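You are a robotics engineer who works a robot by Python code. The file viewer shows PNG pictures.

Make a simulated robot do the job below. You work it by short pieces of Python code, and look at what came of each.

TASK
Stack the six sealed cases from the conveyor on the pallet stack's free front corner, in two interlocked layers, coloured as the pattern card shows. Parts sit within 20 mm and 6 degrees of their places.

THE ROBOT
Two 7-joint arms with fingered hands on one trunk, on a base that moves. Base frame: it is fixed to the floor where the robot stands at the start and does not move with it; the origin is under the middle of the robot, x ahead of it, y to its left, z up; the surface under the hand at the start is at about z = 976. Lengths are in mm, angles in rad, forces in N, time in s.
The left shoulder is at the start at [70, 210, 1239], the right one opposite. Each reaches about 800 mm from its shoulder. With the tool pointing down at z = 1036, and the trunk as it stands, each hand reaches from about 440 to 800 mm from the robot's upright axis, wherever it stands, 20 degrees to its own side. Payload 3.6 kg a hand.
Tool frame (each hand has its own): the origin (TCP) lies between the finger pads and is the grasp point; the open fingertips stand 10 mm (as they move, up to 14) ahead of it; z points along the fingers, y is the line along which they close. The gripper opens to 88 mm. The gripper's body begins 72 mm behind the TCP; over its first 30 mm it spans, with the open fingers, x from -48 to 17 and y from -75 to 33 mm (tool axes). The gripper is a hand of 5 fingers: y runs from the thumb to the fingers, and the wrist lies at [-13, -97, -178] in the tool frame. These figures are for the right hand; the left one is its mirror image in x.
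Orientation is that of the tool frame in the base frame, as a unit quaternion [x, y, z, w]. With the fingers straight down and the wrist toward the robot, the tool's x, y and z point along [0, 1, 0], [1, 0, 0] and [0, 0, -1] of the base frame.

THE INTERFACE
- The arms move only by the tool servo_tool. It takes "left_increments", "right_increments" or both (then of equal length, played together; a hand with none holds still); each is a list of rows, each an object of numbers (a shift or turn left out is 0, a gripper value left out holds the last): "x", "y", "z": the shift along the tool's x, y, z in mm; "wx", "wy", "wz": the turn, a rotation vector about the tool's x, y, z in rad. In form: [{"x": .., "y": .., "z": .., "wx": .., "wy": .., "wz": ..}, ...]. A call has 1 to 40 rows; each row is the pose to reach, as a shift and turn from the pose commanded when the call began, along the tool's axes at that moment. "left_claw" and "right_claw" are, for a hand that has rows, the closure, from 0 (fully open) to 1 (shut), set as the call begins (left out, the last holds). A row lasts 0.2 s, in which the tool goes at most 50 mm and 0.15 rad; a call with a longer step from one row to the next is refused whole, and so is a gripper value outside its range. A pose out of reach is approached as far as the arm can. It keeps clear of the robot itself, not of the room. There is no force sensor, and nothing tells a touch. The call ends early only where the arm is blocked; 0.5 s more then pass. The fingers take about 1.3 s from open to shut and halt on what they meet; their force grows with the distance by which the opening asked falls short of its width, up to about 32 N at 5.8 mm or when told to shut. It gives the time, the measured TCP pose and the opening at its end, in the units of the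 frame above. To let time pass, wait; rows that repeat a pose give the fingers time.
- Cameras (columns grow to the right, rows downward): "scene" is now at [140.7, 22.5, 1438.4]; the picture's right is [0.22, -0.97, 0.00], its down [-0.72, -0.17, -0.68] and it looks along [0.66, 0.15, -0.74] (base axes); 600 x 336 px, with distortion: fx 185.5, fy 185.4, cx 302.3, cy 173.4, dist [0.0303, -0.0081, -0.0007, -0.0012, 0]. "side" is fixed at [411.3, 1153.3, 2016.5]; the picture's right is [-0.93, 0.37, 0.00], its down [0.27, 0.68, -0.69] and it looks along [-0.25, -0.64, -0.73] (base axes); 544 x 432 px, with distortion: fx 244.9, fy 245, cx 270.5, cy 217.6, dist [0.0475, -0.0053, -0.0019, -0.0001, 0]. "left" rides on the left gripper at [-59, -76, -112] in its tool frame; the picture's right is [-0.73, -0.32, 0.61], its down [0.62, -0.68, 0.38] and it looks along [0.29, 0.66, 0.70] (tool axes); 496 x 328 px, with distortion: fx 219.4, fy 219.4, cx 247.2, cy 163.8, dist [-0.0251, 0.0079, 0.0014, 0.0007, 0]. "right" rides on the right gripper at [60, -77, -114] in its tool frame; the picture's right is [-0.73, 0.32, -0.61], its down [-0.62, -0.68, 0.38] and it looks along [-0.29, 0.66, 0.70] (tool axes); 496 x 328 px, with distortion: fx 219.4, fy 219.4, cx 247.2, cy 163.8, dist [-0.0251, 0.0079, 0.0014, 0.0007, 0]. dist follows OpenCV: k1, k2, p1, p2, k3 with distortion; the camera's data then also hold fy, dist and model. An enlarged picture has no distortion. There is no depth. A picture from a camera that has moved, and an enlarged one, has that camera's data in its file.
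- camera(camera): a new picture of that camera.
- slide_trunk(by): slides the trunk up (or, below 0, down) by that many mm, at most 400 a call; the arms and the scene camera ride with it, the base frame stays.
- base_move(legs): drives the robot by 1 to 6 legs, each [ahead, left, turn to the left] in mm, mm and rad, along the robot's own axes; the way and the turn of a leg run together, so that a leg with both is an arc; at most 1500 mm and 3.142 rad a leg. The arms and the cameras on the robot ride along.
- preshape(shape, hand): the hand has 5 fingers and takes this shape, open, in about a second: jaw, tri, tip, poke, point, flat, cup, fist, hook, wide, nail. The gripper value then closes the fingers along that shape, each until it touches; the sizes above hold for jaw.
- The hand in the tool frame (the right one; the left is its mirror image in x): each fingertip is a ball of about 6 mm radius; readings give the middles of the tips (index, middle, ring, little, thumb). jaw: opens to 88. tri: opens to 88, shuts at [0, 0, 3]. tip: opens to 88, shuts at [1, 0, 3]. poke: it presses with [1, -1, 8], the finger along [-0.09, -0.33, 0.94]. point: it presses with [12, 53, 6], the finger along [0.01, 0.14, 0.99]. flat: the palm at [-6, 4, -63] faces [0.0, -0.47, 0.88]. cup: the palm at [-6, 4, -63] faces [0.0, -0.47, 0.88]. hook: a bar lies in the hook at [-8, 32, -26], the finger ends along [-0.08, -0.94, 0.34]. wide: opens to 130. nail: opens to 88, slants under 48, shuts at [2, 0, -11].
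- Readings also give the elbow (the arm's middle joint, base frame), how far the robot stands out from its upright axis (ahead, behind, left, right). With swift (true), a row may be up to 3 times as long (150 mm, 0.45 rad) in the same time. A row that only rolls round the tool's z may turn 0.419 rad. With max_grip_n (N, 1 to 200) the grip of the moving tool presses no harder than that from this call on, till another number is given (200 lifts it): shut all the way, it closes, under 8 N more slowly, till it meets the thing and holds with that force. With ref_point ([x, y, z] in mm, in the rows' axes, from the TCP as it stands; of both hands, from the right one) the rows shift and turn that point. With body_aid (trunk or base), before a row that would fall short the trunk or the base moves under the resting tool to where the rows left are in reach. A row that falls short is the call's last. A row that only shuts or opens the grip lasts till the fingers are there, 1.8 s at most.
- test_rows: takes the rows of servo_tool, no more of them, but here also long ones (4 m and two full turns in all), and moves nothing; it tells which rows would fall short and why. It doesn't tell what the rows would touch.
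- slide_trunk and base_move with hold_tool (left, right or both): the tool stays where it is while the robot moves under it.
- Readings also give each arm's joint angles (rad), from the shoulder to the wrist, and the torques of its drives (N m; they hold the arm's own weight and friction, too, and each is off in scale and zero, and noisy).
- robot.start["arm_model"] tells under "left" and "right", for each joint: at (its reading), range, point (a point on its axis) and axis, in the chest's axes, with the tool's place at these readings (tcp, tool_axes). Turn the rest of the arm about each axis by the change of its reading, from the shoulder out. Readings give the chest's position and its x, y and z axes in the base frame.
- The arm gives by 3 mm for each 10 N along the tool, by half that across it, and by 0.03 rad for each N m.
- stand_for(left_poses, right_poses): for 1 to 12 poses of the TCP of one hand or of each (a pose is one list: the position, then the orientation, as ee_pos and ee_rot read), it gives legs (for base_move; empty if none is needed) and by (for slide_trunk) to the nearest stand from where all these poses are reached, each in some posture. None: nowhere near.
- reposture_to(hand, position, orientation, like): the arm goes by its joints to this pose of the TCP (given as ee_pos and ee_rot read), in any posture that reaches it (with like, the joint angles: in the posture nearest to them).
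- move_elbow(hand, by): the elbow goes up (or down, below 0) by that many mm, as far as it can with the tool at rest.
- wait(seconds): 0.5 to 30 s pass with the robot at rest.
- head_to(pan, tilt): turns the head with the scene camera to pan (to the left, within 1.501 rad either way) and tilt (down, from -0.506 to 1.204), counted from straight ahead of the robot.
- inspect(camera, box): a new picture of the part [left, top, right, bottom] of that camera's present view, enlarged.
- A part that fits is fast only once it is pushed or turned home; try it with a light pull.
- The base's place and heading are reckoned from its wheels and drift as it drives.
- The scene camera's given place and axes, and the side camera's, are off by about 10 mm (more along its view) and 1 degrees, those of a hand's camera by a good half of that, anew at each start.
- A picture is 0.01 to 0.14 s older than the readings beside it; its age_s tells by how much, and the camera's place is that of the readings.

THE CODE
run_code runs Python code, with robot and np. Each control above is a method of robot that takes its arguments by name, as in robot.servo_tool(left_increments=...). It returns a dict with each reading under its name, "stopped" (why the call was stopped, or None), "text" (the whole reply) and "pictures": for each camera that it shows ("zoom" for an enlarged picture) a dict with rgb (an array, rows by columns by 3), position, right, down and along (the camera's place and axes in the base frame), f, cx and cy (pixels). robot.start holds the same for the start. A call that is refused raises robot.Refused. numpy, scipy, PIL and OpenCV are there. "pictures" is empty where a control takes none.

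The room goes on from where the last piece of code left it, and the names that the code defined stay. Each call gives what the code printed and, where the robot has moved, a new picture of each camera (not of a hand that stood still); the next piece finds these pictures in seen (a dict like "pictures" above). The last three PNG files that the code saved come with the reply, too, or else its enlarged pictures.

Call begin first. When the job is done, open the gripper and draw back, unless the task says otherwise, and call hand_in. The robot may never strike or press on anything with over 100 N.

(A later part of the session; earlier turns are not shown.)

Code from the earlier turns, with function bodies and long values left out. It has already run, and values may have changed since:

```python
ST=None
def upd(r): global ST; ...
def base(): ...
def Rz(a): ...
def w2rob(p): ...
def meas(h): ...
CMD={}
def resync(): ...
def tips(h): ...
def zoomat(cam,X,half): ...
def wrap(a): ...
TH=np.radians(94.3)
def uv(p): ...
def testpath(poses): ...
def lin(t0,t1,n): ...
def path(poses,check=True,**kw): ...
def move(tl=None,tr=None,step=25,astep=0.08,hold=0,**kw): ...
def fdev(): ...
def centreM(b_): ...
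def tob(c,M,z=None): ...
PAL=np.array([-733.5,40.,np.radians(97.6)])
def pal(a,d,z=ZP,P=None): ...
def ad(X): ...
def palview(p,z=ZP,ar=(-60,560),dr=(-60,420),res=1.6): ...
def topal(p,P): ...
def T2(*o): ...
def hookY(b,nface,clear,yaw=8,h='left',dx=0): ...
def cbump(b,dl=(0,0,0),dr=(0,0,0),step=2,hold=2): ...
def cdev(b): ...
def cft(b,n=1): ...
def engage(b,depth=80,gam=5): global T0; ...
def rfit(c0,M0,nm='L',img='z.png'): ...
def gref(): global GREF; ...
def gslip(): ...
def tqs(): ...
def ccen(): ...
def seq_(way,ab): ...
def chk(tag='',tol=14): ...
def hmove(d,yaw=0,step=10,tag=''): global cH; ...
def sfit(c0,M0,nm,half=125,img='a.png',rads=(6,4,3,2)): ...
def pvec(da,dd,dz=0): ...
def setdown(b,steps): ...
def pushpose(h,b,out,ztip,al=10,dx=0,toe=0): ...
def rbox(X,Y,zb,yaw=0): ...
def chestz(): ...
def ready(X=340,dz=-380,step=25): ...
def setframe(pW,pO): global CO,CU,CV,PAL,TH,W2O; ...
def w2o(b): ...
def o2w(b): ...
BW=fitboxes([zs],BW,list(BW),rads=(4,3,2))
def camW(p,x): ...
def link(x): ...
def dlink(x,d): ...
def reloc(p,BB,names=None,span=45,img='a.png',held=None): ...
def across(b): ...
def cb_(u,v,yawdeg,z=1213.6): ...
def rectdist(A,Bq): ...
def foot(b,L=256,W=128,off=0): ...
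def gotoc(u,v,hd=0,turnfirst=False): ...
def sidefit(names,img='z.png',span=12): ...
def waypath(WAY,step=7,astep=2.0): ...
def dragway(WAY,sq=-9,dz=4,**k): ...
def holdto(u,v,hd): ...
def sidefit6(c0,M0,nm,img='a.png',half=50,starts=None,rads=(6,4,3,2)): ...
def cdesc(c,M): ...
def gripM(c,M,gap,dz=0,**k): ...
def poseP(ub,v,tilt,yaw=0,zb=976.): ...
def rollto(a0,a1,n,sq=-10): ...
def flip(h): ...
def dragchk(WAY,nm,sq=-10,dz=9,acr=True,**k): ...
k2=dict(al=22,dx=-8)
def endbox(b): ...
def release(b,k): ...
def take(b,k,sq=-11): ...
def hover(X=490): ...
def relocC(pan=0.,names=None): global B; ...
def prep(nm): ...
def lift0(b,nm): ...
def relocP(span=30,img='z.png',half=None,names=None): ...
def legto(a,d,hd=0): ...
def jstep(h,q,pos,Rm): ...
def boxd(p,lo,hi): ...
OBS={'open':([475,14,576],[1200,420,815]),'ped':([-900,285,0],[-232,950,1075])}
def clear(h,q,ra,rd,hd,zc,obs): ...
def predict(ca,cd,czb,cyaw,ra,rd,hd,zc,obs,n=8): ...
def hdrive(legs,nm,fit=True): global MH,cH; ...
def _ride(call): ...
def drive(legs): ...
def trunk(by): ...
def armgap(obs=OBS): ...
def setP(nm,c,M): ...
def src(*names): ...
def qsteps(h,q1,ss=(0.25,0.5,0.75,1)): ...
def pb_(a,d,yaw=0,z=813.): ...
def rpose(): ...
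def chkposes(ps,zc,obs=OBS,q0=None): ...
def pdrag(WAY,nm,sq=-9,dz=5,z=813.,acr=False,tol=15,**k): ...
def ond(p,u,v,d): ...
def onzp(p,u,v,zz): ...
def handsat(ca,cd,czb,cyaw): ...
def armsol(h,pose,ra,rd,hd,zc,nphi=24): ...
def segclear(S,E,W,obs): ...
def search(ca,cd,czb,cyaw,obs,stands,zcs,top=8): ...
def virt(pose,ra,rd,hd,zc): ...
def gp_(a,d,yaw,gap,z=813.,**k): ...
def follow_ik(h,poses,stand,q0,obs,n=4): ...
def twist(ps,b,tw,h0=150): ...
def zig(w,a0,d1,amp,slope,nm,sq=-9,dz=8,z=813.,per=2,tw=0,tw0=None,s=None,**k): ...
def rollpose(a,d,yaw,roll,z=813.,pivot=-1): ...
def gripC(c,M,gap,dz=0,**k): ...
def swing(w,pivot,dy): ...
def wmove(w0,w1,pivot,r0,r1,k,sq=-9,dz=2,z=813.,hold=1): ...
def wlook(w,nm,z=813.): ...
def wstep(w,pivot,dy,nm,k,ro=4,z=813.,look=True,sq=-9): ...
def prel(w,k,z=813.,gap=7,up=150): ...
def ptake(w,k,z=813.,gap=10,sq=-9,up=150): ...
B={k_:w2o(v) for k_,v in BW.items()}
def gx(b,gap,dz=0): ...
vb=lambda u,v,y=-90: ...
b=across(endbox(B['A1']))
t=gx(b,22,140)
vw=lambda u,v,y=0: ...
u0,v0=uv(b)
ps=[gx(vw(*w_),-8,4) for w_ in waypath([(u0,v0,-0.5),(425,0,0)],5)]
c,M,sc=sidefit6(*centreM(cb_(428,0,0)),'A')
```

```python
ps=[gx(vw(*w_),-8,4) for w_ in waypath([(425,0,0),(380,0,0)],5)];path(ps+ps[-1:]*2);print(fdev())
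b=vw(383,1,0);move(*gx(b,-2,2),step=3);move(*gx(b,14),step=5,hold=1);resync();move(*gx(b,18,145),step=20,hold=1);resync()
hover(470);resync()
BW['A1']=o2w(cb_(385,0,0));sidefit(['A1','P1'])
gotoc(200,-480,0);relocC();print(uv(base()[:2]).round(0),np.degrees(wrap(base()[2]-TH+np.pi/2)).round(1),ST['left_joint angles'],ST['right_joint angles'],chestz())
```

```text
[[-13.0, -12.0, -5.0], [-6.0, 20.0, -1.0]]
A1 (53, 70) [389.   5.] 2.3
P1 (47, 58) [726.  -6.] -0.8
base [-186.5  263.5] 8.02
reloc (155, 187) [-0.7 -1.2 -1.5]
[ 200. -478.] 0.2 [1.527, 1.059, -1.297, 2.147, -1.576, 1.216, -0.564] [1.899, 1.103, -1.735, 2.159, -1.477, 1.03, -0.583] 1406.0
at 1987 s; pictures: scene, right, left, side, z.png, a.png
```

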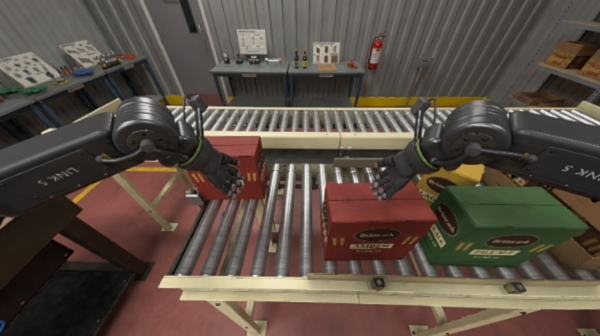

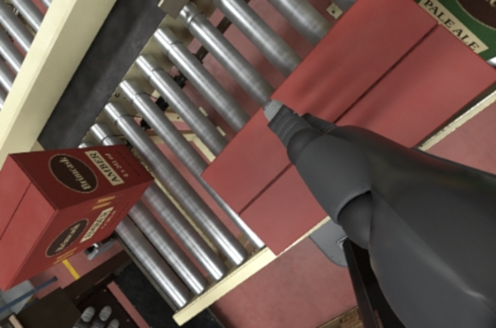

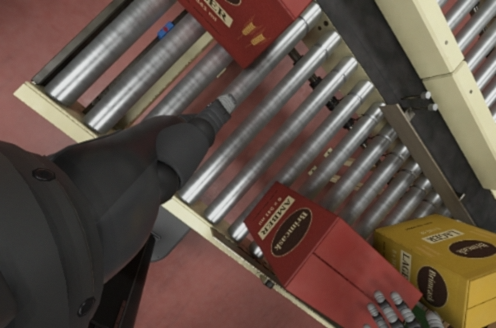

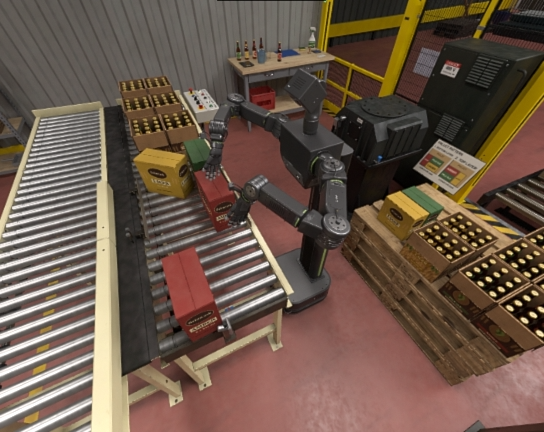

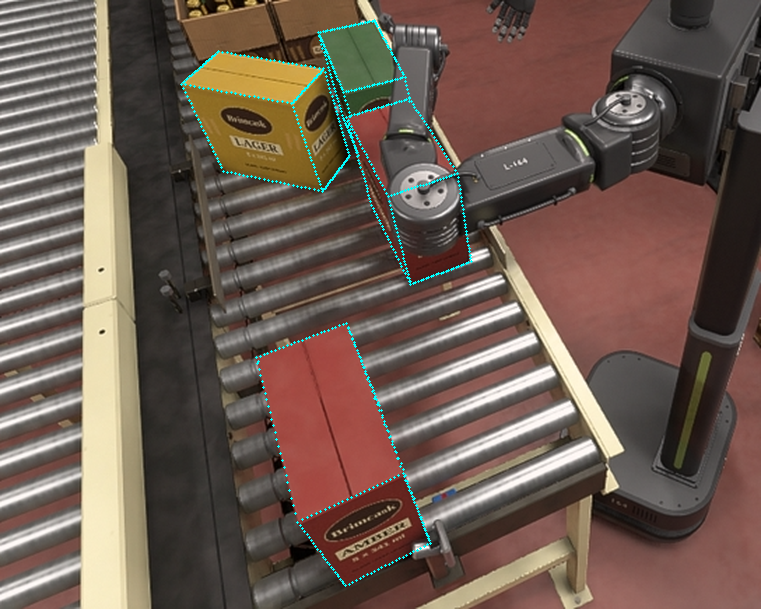

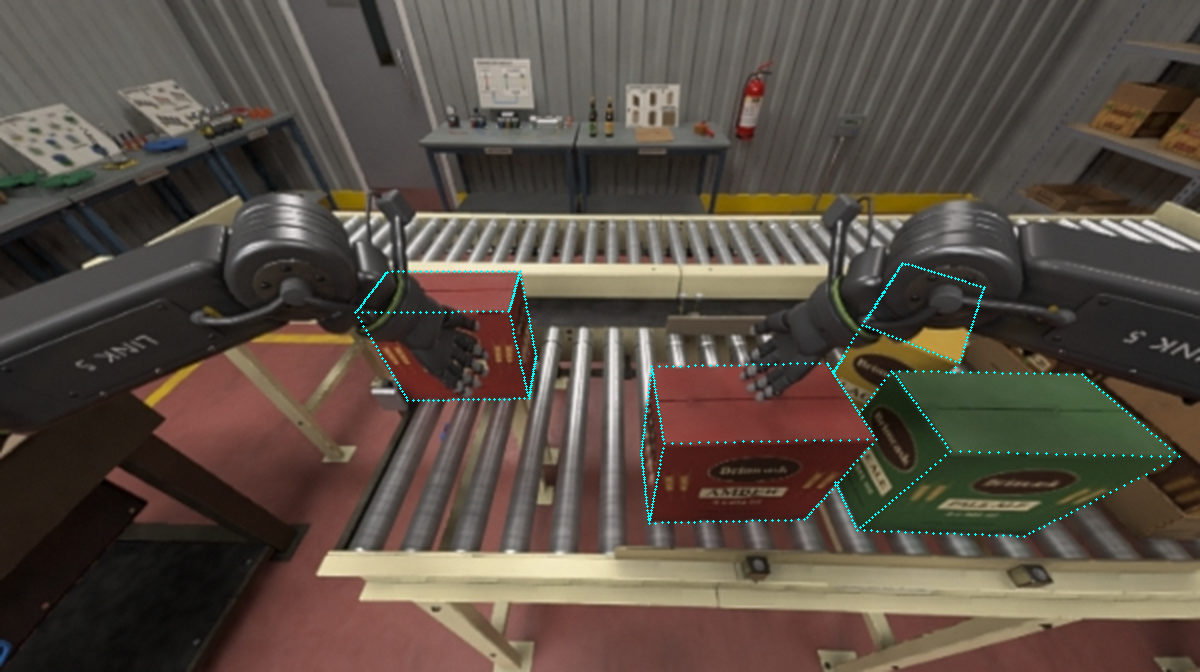

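```python
c,M=sfit(*centreM(endbox(B['A1'])),'A');be=tob(c,M,1213.6);u0,v0=uv(be);y0=np.degrees(wrap(be[2]-TH));print(u0,v0,y0)
take(be,k2,-9)
dragchk([(u0,v0,y0),(280,2,0),(160,0,0),(30,0,0)],'A1',sq=-9,dz=5,acr=False,**k2)
```

```text
S (66, 92) rob [ 480.  -187.4 1099.5] tilt [-0.3  1.7] yaw 1.3 pal [  -35.4 -1066.1  1099.5] -178.2 L [[346, -41, 292], [353, 18, 290]] R [[10, -14, 265], [2, -36, 326]]
385.6207354250319 2.9326837135488266 1.4759287297746992
squeeze [[-2.0, -14.0, -9.0], [-4.0, 27.0, -5.0]]
[280   2   0] [[-3.0, -13.0, -3.0], [-3.0, 27.0, -1.0]] (80, 92) uv [283.   4.] z 1093.0 up(u,v) [ 0.2 -0.3] yaw 0.8
[160   0   0] [[-2.0, -6.0, -5.0], [-7.0, 31.0, -2.0]] (79, 92) uv [163.   3.] z 1094.0 up(u,v) [ 0.2 -0.3] yaw 1.1
[30  0  0] [[4.0, -8.0, -6.0], [-6.0, 25.0, -5.0]] (81, 89) uv [31.  3.] z 1094.0 up(u,v) [ 0.3 -0.3] yaw 1.3
at 2010 s; pictures: scene, right, left, side, a.png
```

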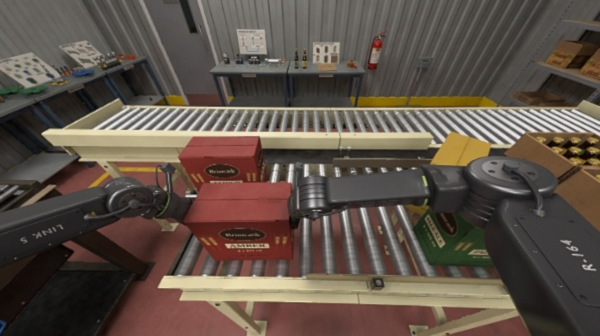

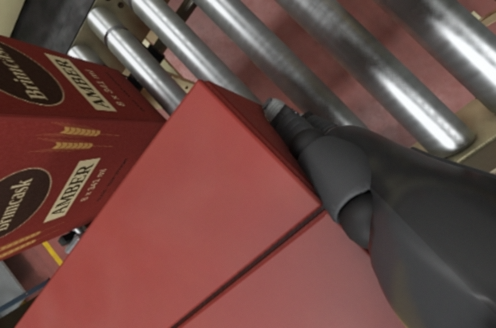

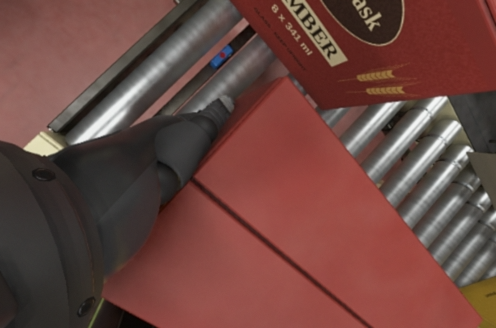

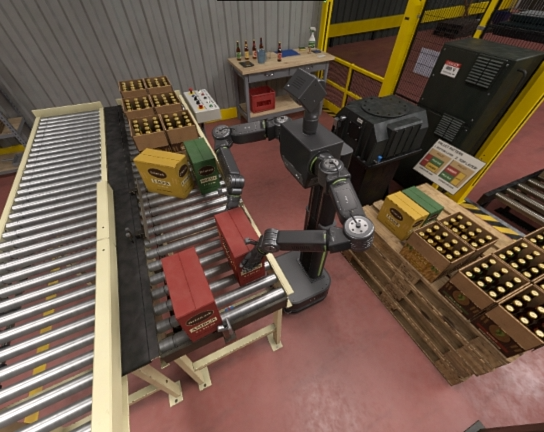

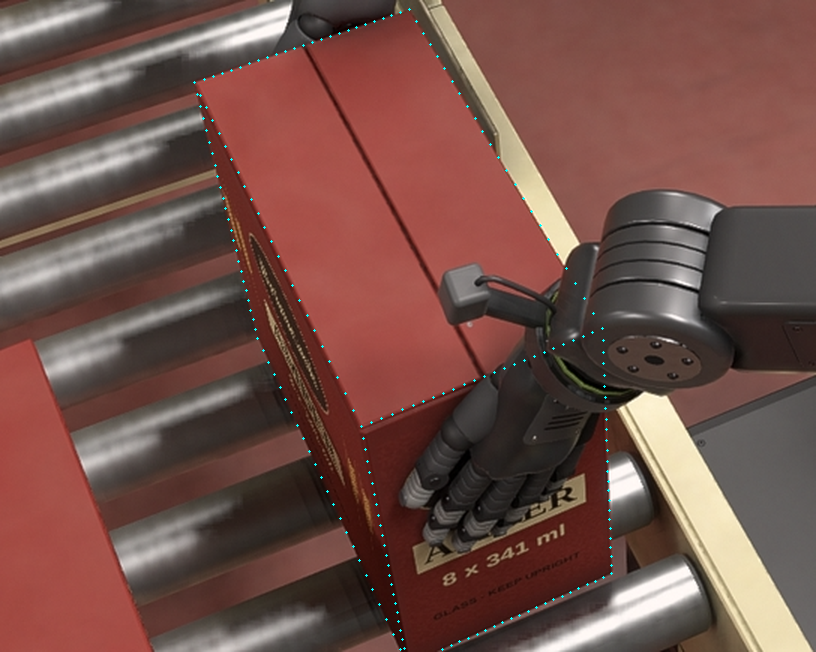

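```python
release(cb_(30,0,0),k2);resync();hover(490);resync()
gotoc(-110,-480,0);sidefit(['A1','A2']);relocC();print(uv(base()[:2]).round(0),np.degrees(wrap(base()[2]-TH+np.pi/2)).round(1))
c,M=sfit(*centreM(endbox(B['A1'])),'A');be=tob(c,M,1213.6);u0,v0=uv(be);y0=np.degrees(wrap(be[2]-TH));print(u0,v0,y0)
take(be,k2,-9)
dragchk([(u0,v0,y0),(-80,0,0),(-130,0,0),(-156,0,0)],'A1',sq=-9,dz=5,acr=False,**k2)
```

```text
base [-229.7  571. ] 8.42
A1 (57, 85) [33.  3.] 1.1
A2 (95, 102) [-107.  253.] 2.0
reloc (139, 175) [-0.  -0.6  0.6]
[-111. -479.] 0.3
S (72, 96) rob [ 481.4 -146.9 1094. ] tilt [ 0.1 -0.1] yaw 0.8 pal [  316.9 -1064.7  1094. ] -178.6 L [[323, -51, 283], [324, 9, 281]] R [[-26, -30, 271], [-28, -53, 330]]
33.318131951556516 3.3548926049283234 1.0884348861131696
squeeze [[-1.0, -20.0, 2.0], [-0.0, 15.0, -2.0]]
[-80   0   0] [[-2.0, -12.0, -1.0], [-3.0, 24.0, 2.0]] (66, 73) uv [-79.  -0.] z 1095.0 up(u,v) [ 0.3 -0.3] yaw 0.2
[-130    0    0] [[-5.0, -10.0, 2.0], [-4.0, 28.0, 0.0]] (68, 75) uv [-129.   -0.] z 1095.0 up(u,v) [ 0.3 -0.3] yaw 0.1
[-156    0    0] [[-8.0, -11.0, 5.0], [-0.0, 25.0, -1.0]] (66, 73) uv [-157.    0.] z 1095.0 up(u,v) [ 0.3 -0.2] yaw 0.2
at 2040 s; pictures: scene, right, left, side, z.png, a.png
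```

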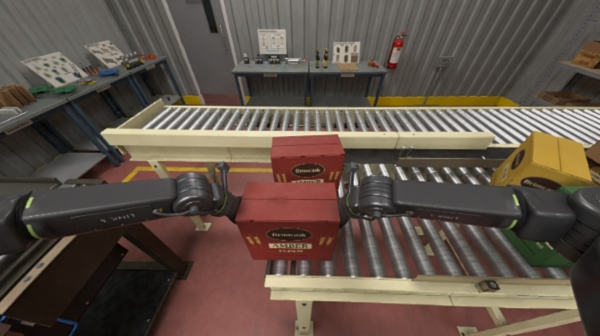

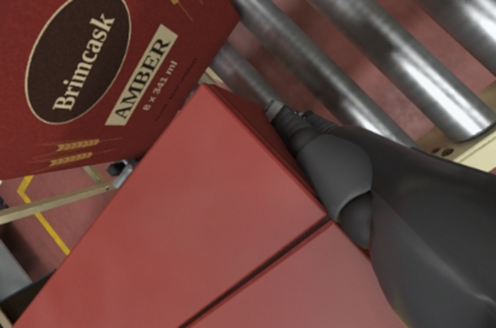

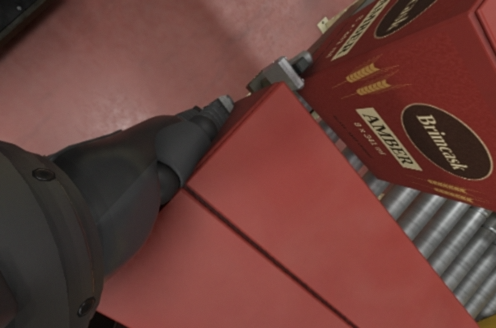

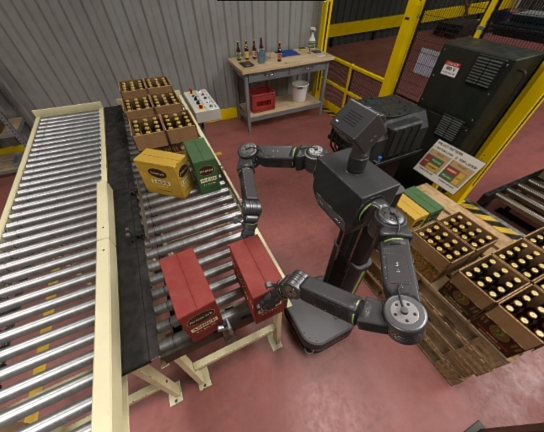

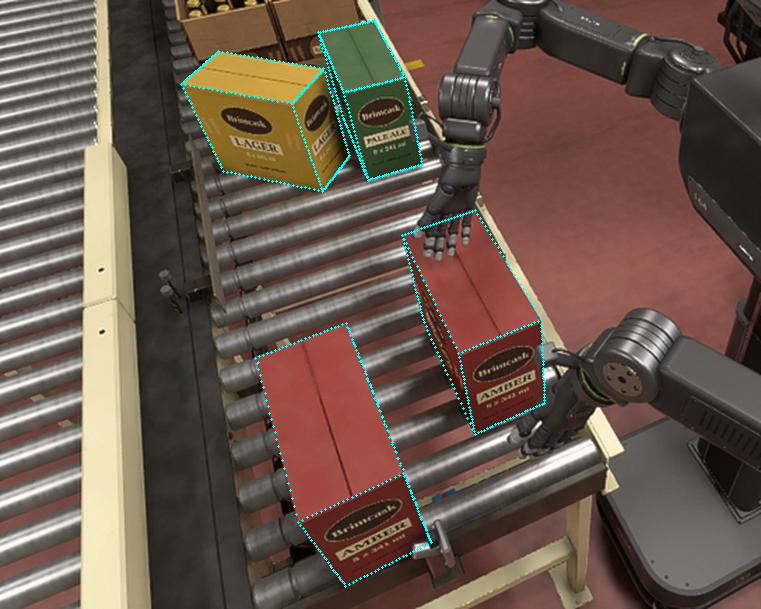

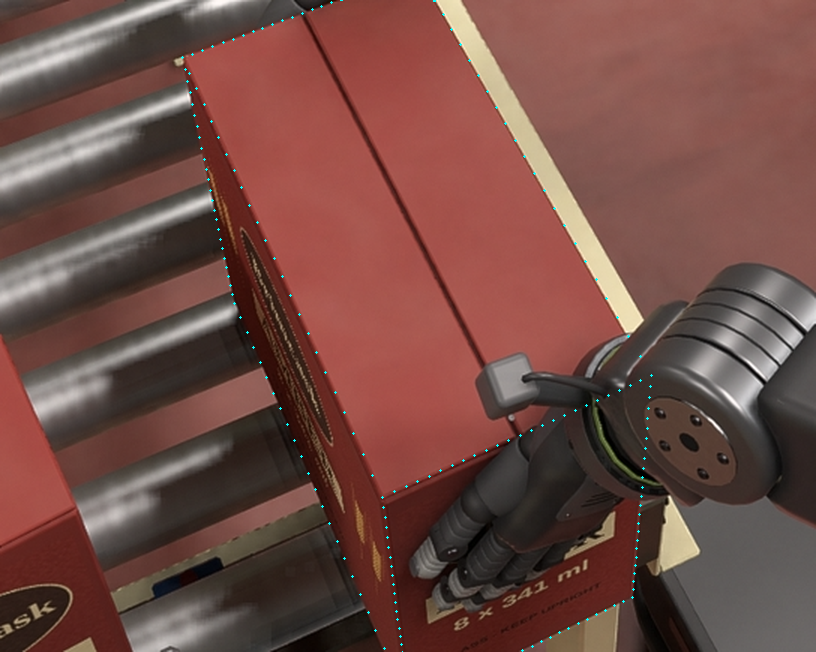

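```python
release(cb_(-156,0,0),k2);resync()
bH=prep('A1')
upd(robot.move_elbow(hand='left',by=-110.));upd(robot.move_elbow(hand='right',by=-40.));resync()
print(ST['left_joint angles'],ST['right_joint angles'],ST['left_elbow'],ST['right_elbow'],chestz())
c,M=sfit(*centreM(bH),'A');bH=tob(c,M,1213.6);print(uv(bH))
```

```text
S (73, 79) rob [ 479.1   39.9 1094. ] tilt [0.1 0.1] yaw -0.3 pal [  503.7 -1060.5  1094. ] -179.7 L [[184, -18, -16], [183, 31, -16]] R [[-160, -77, 146], [-182, 63, 151]]
[-153.5    0.2] [1.206, 0.974, -2.026, 1.642, -1.765, 0.264, -0.798] [1.312, 0.948, -2.162, 1.642, -2.159, -0.745, -1.429] 1405.2
[0.365, 0.899, -0.826, 1.651, -1.974, 0.777, -1.091] [1.026, 1.019, -1.747, 1.651, -2.48, -0.602, -1.223] [-136.6, 1027.5, 1215.5] [55.9, 152.6, 1303.0] 1404.3
S (71, 79) rob [ 479.3   39.9 1094.2] tilt [0.1 0.2] yaw -0.2 pal [  503.7 -1060.7  1094.2] -179.7 L [[183, -18, -15], [182, 31, -15]] R [[-160, -76, 147], [-181, 64, 152]]
[-153.54    0.32]
at 2058 s; pictures: scene, right, left, side, a.png
```

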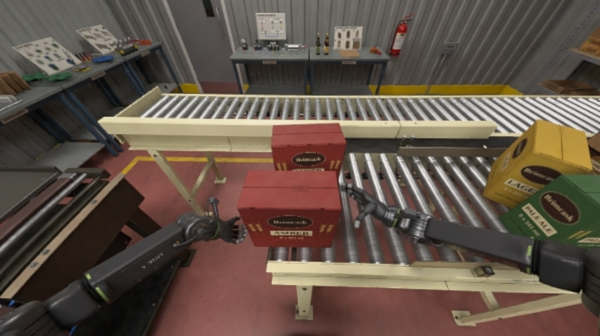

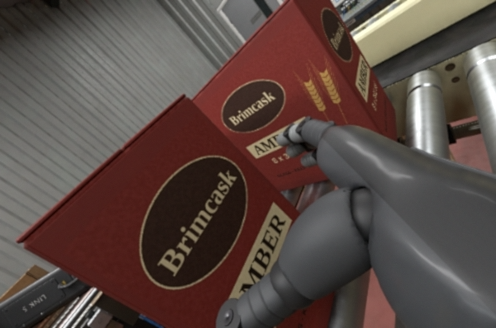

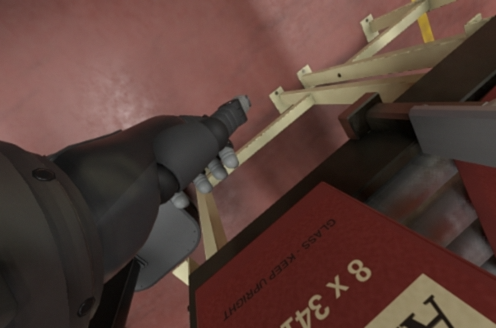

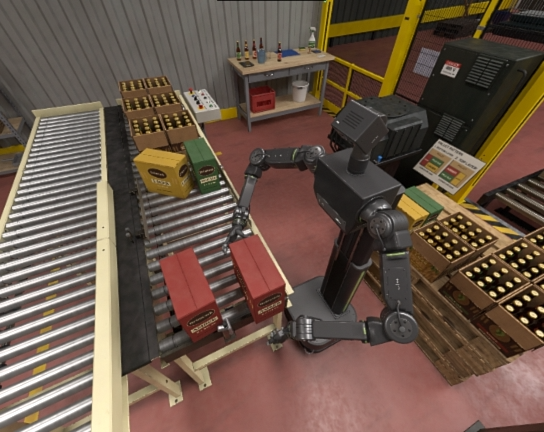

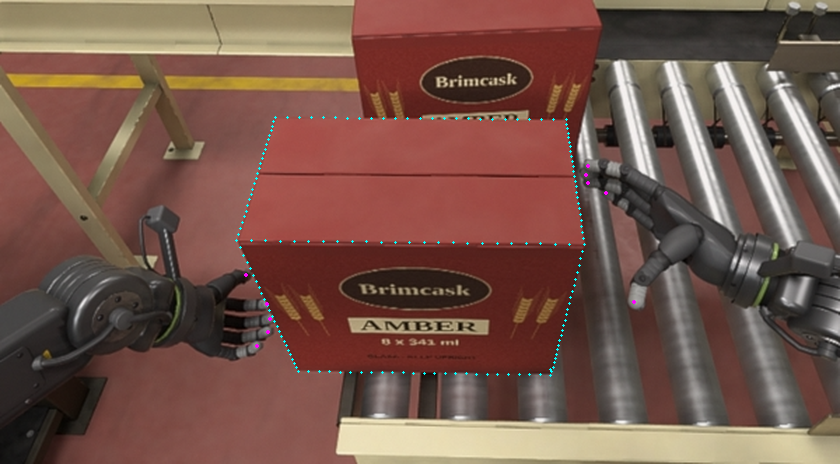

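```python
engage(bH)
```

```text
fingers in [ 1.  0. -0.]
fingers on -5 [-6.  0.  0.]
palm on 2 [-1. -6.  0.]
thumb on 4 [-11.   6.   5.]
hook on -15 [[3.0, -8.0, 23.0], [-4.0, 6.0, 2.0]] [[3.0, -6.0, 26.0], [-3.0, 10.0, 2.0]] [[13, 46, 31], [-4, 49, 34], [-18, 43, 34], [-33, 31, 26], [47, 46, 7]]
at 2091 s; pictures: scene, right, left, side
```

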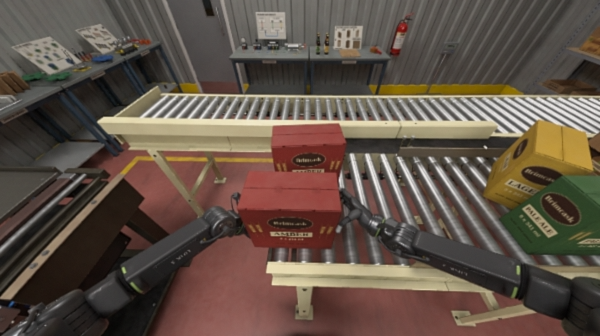

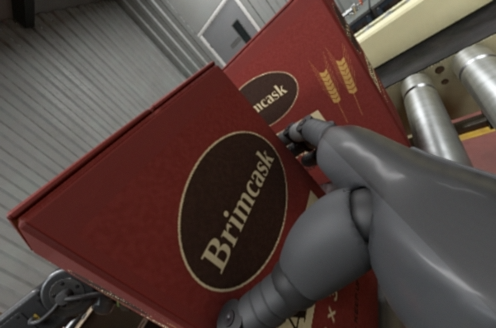

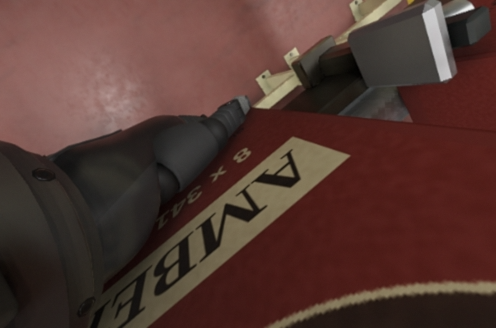

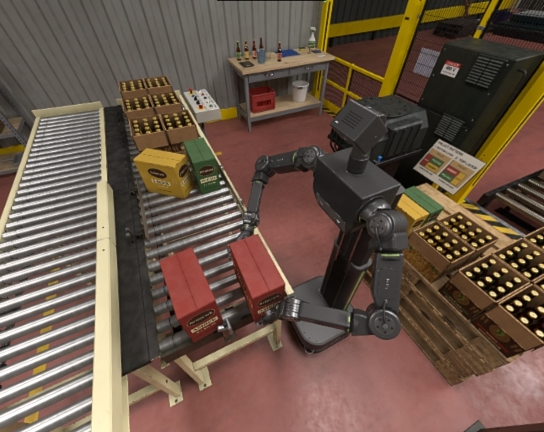

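```python
cH,MH=lift0(bH,'A');gref()
```

```text
[[2.0, -17.0, 31.0], [-3.0, 14.0, 3.0]]
[[1.0, -22.0, 32.0], [0.0, 18.0, 6.0]]
[[5.0, -23.0, 31.0], [-3.0, 16.0, 12.0]] [[2.0, -22.0, 35.0], [-1.0, 14.0, 17.0]]
[[1.0, -20.0, 32.0], [-3.0, 15.0, 13.0]] [[0.0, -22.0, 31.0], [-3.0, 11.0, 14.0]]
[[1.0, -20.0, 32.0], [-4.0, 16.0, 14.0]] [[0.0, -24.0, 32.0], [1.0, 14.0, 13.0]]
S (72, 81) rob [ 480.2   40.  1109.5] tilt [ 1.6 -1.1] yaw -2.6 pal [  503.7 -1061.7  1109.5] 178.0 L [[106, -26, 3], [104, 23, 2]] R [[-119, -69, 155], [-129, 73, 154]]
at 2103 s; pictures: scene, right, left, side, a.png
```

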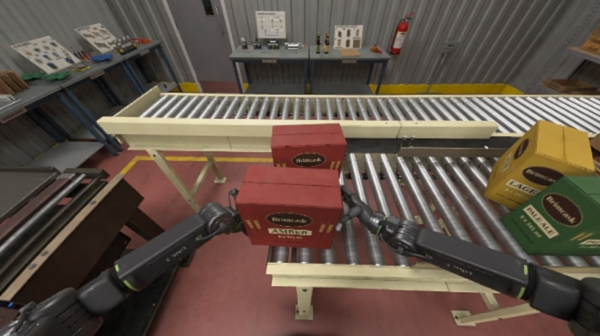

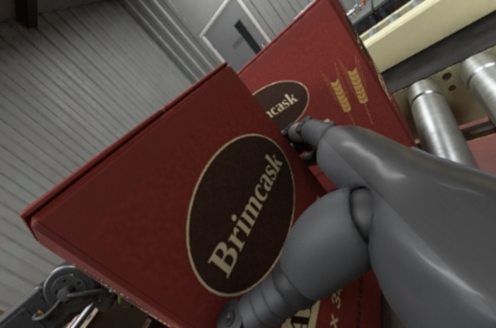

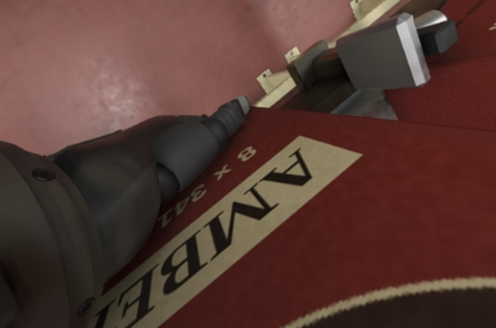

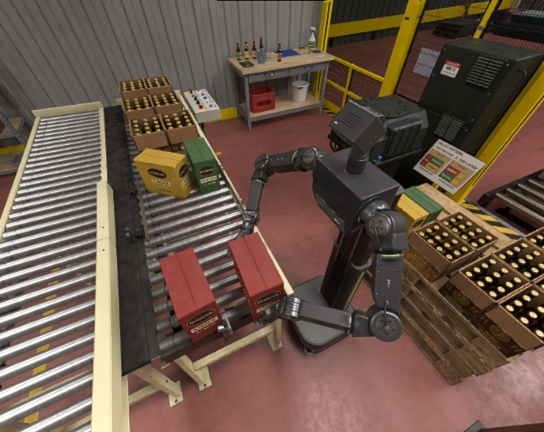

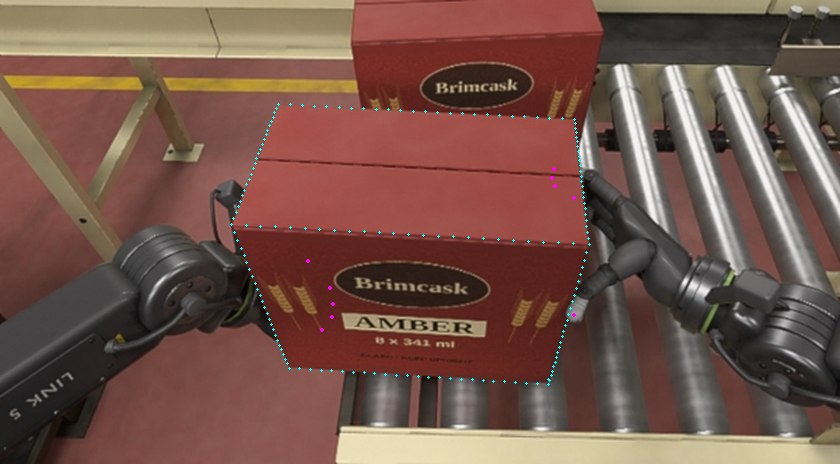

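```python
hmove([0,0,25]);upd(robot.wait(seconds=3));chk('wait');print(cft(bH,2).tolist())
hdrive([[-70,0,0]],'A');hdrive([[-80,0,0]],'A')
```

```text
[[-0.0, -19.0, 31.0], [2.0, 15.0, 13.0]] [(0, 0, 1.0), (0, -1, 0.98)] [45, 49, 43, 29] [0.46, 0.81, -0.83, 1.84, -2.13, 0.97, -0.82] [0.69, 1.04, -1.29, 1.95, -2.16, -0.25, -1.67]
wait [[-0.0, -20.0, 32.0], [1.0, 16.0, 13.0]] [(0, 0, 0.99), (-2, -2, 0.96)] [45, 49, 43, 28] [0.46, 0.81, -0.83, 1.84, -2.13, 0.96, -0.82] [0.69, 1.04, -1.29, 1.95, -2.16, -0.24, -1.67]
[[3.0, -21.0, 33.0], [-4.0, 13.0, 13.0]]
base [-300.2  563.3] 8.19
None dF [[1.0, -0.0, 0.0], [-3.0, -1.0, 2.0]] [(1, 1, 0.98), (1, -2, 0.98)]
S (76, 84) rob [ 481.6   39.3 1134.6] tilt [ 1.6 -1. ] yaw -2.3 pal [ 503.2 -992.3 1134.6] 178.1 L [[104, -26, 4], [100, 31, 3]] R [[-120, -70, 154], [-130, 71, 154]]
base [-382.8  549.4] 8.25
None dF [[3.0, -1.0, -1.0], [-0.0, -0.0, -1.0]] [(2, 2, 0.98), (1, 0, 0.98)]
S (73, 82) rob [ 485.3   41.5 1137. ] tilt [ 1.8 -1.4] yaw -2.3 pal [ 503.3 -912.2 1137. ] 178.1 L [[105, -25, 2], [101, 32, 0]] R [[-119, -70, 155], [-129, 72, 154]]
at 2117 s; pictures: scene, right, left, side, a.png
```

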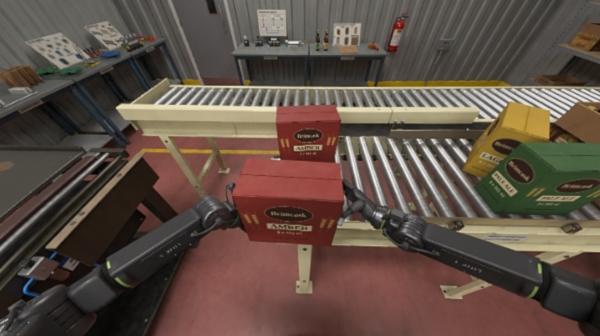

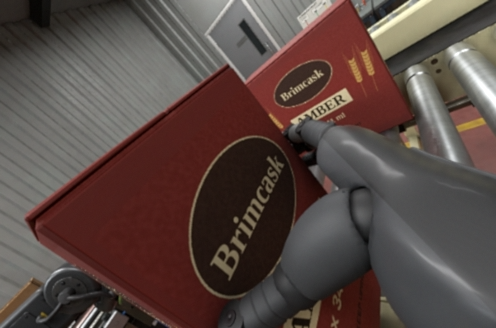

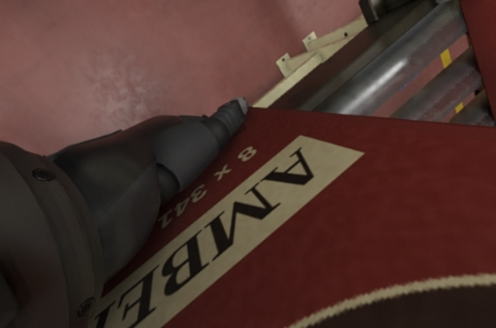

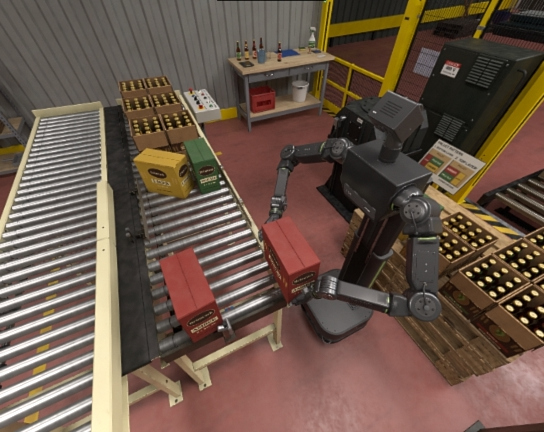

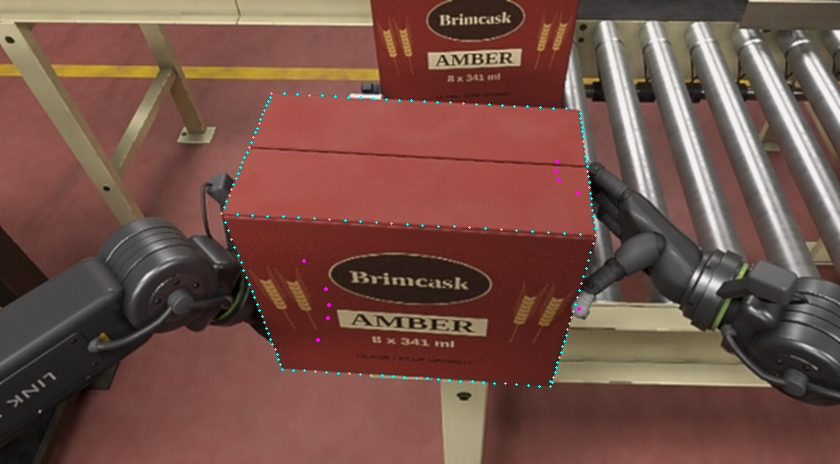

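```python
for i in range(3): hdrive([[0,0,np.radians(53)]],'A')
HOLD=True;print(rpose())
```

```text
base [-379.4  551.2] 60.39
None dF [[3.0, -1.0, -2.0], [0.0, 2.0, -2.0]] [(3, 3, 0.97), (3, -2, 0.97)]
S (80, 84) rob [ 482.1   41.2 1139.1] tilt [ 1.8 -1.4] yaw -2.6 pal [ 867.5 -691.3 1139.1] -130.0 L [[103, -26, 1], [100, 32, -1]] R [[-122, -69, 156], [-132, 73, 156]]
base [-380.3  551.2] 112.76
None dF [[-0.0, 1.0, 1.0], [-1.0, -0.0, 2.0]] [(4, 4, 0.95), (4, -2, 0.98)]
S (78, 84) rob [ 484.1   39.7 1141.6] tilt [ 1.6 -1.7] yaw -2.7 pal [ 917.3 -266.9 1141.6] -77.8 L [[100, -24, 2], [97, 34, 0]] R [[-123, -70, 156], [-132, 72, 156]]
base [-380.4  551.7] 165.13
None dF [[-3.0, 1.0, 0.0], [-0.0, 2.0, -1.0]] [(6, 5, 0.93), (5, -3, 0.95)]
S (65, 80) rob [ 485.    40.5 1142.8] tilt [ 2.2 -1.7] yaw -2.9 pal [ 610.2   33.1 1142.8] -25.6 L [[104, -22, 2], [100, 32, 0]] R [[-121, -67, 159], [-131, 74, 157]]
(np.float64(460.26629020917306), np.float64(-429.9267137045871), np.float64(-22.70808084119865))
at 2158 s; pictures: scene, right, left, side, a.png
```

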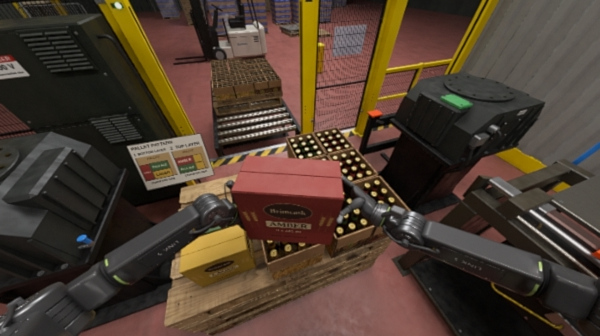

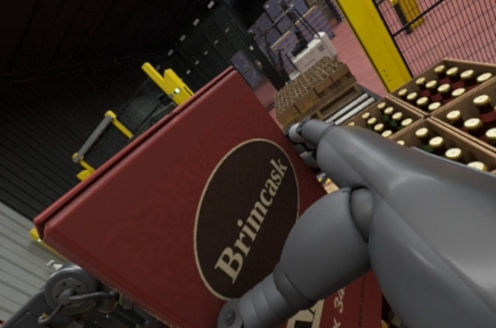

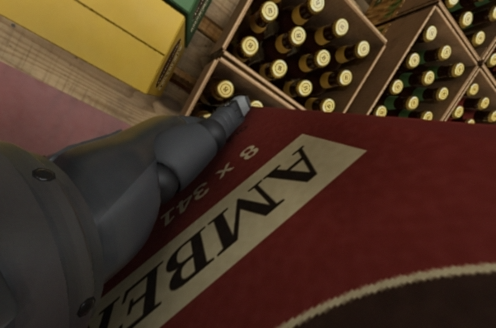

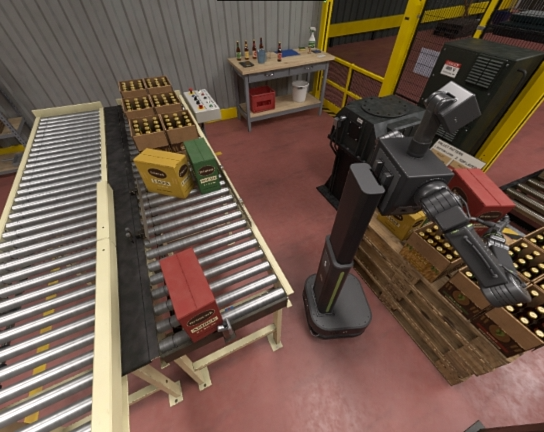

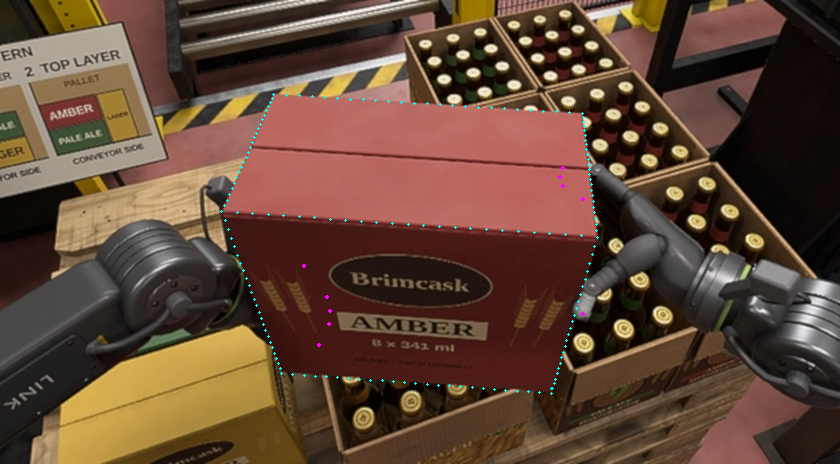

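```python
relocP(span=40);print(rpose())
OBA=dict(OBS,stack=([148,102,576],[407,367,813]))
def landleg(a,d,yaw):
    """the one leg that brings the held case to this pallet pose"""
    b=base();cr=w2rob(cH);yr=wrap(np.arctan2(MH[1,0],MH[0,0])-b[2]);th=PAL[2]+np.pi+np.radians(yaw)-yr;p=pal(a,d)[:2]-(Rz(th)@np.r_[cr[:2],0])[:2]
    dd=Rz(-b[2])@np.r_[p-b[:2],0];return dd[:2],wrap(th-b[2]),ad(np.r_[p,0])[:2],np.degrees(wrap(th-PAL[2]-np.pi/2))
dd,dth,rp,hd_=landleg(50,50,np.degrees(wrap(np.arctan2(MH[1,0],MH[0,0])-PAL[2]-np.pi)));print(dd,dth,rp,hd_)
print(predict(50,50,576,hd_-2.9,*rp,hd_,chestz()-(cH[2]-690),OBA))
```

```text
reloc (59, 66) [-0.5  2.7 -3.4]
(np.float64(462.99330688676633), np.float64(-430.42194123005015), np.float64(-20.732993112776143))
[-181.91  515.84] -4.440892098500626e-16 [ -83.84 -417.94] -20.73299311277617
([485.0, 40.0, -260.0], [('l', [0.49, 0.8, -0.83, 1.83, -2.12, 1.0, -0.82], 0.42, {'open': 576, 'ped': 187, 'stack': 252}, [-404.0, -92.0, 763.0], [-153.0, 59.0, 749.0]), ('r', [0.73, 1.04, -1.29, 1.95, -2.16, -0.22, -1.64], 0.54, {'open': 197, 'ped': 629, 'stack': 203}, [417.0, -401.0, 826.0], [290.0, -153.0, 734.0])])
at 2158 s; pictures: z.png
```

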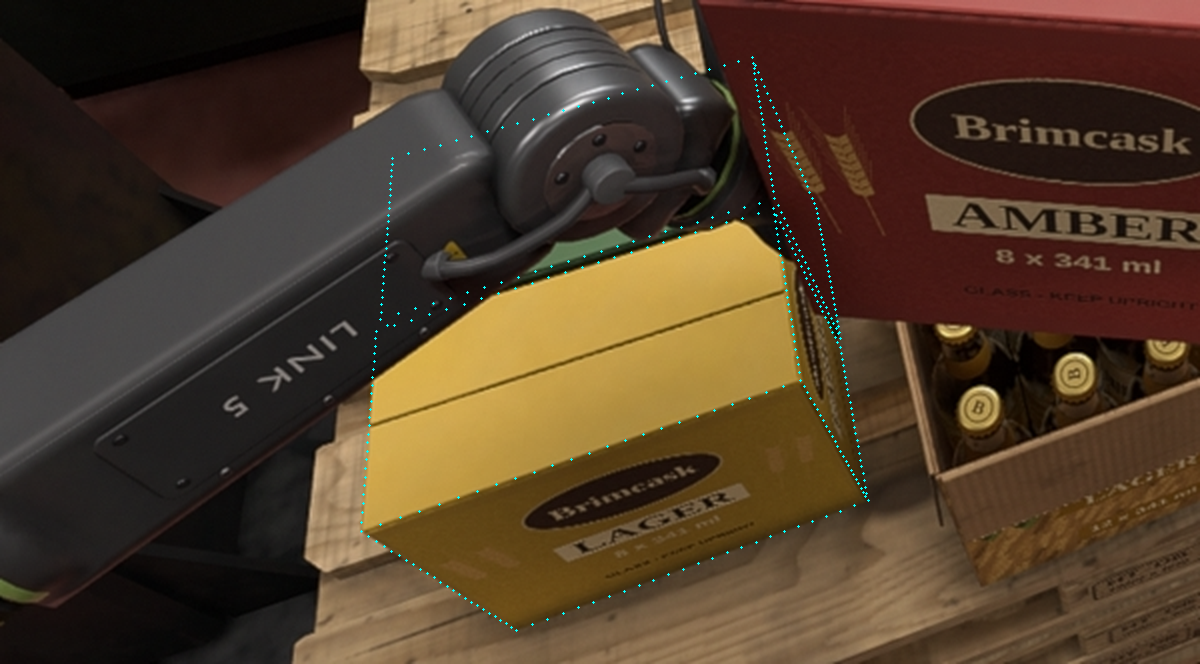

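```python
dd,dth,rp,hd_=landleg(52,46,np.degrees(wrap(np.arctan2(MH[1,0],MH[0,0])-PAL[2]-np.pi)))
hdrive([[dd[0],dd[1],0]],'A');relocP(span=20,half=110);print(rpose(),ad(cH))
```

```text
base [-330.2    8.7] 165.36
None dF [[1.0, -1.0, 1.0], [0.0, -2.0, -1.0]] [(7, 7, 0.92), (7, -4, 0.96)]
S (60, 68) rob [ 488.3   42.  1145. ] tilt [ 1.9 -2.1] yaw -2.5 pal [  49.4   47.2 1145. ] -23.0 L [[100, -22, 0], [98, 31, 0]] R [[-121, -67, 160], [-131, 75, 159]]
reloc (25, 26) [-0.6  0.9  1.2]
(np.float64(-81.26547147124636), np.float64(-424.6403358221989), np.float64(-21.191416061386672)) [  56.06   45.88 1144.98]
at 2179 s; pictures: scene, right, left, side, a.png, z.png
```

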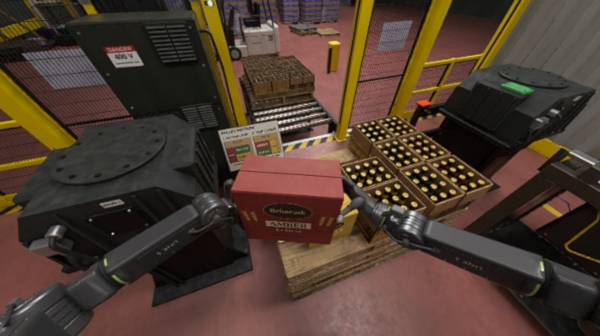

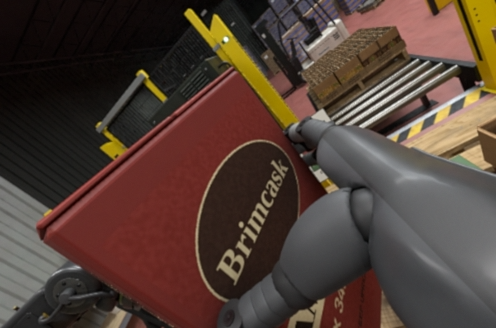

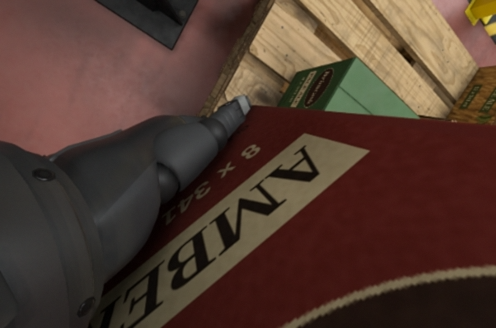

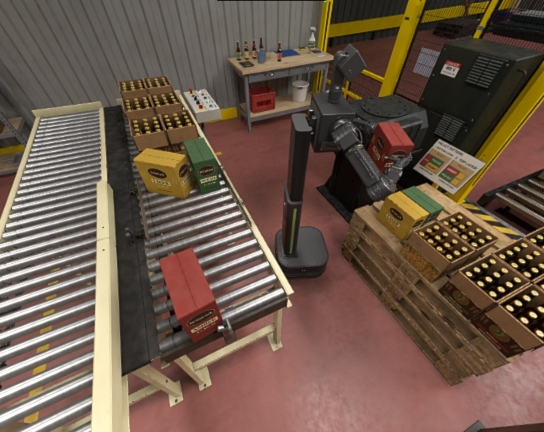

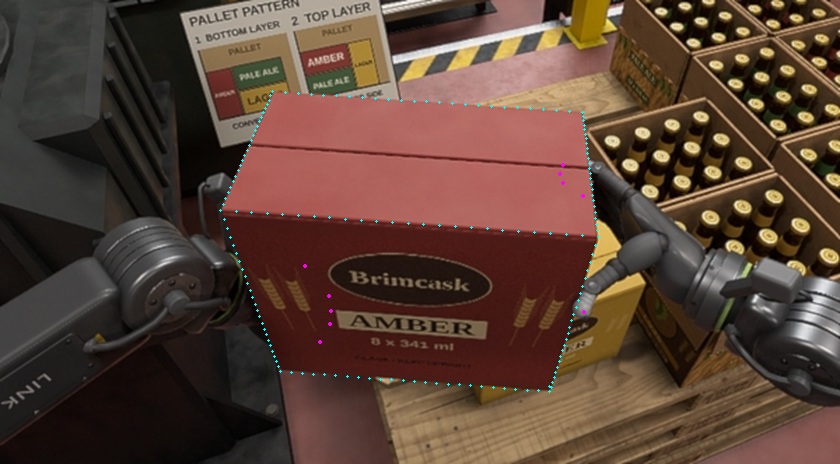

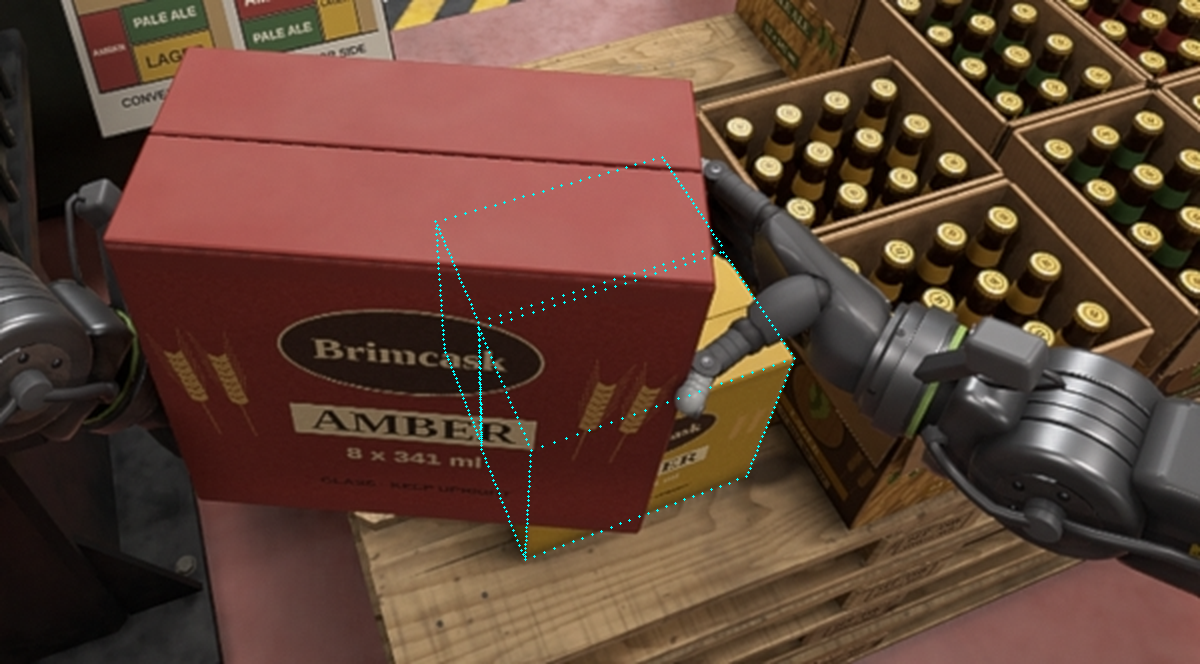

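```python
def hlower(dz,nm):
    global cH,MH
    z0=meas('left')[0][2];trunk(dz);cH=cH+[0,0,meas('left')[0][2]-z0];chk(str(dz));cH,MH=sfit(cH,MH,nm);print(armgap(OBA))
hlower(-190,'A')
palview(zoomat('scene',pal(60,0,576),110),z=572.,ar=(-120,420),dr=(-120,240),res=1.6).save('z.png')
```

```text
-190 [[-3.0, -22.0, 36.0], [-2.0, 14.0, 16.0]] [(7, 7, 0.9), (7, -3, 0.96)] [46, 49, 43, 29] [0.47, 0.82, -0.82, 1.86, -2.13, 0.99, -0.81] [0.7, 1.05, -1.27, 1.97, -2.13, -0.22, -1.68]
S (65, 72) rob [488.3  41.9 954.6] tilt [ 1.6 -2.1] yaw -2.6 pal [ 56.2  45.8 954.6] -23.7 L [[102, -20, 0], [99, 33, -1]] R [[-121, -67, 160], [-132, 75, 160]]
[{'open': 603, 'ped': 200, 'stack': 310}, {'open': 265, 'ped': 641, 'stack': 276}]
at 2183 s; pictures: scene, right, left, side, a.png, z.png
```

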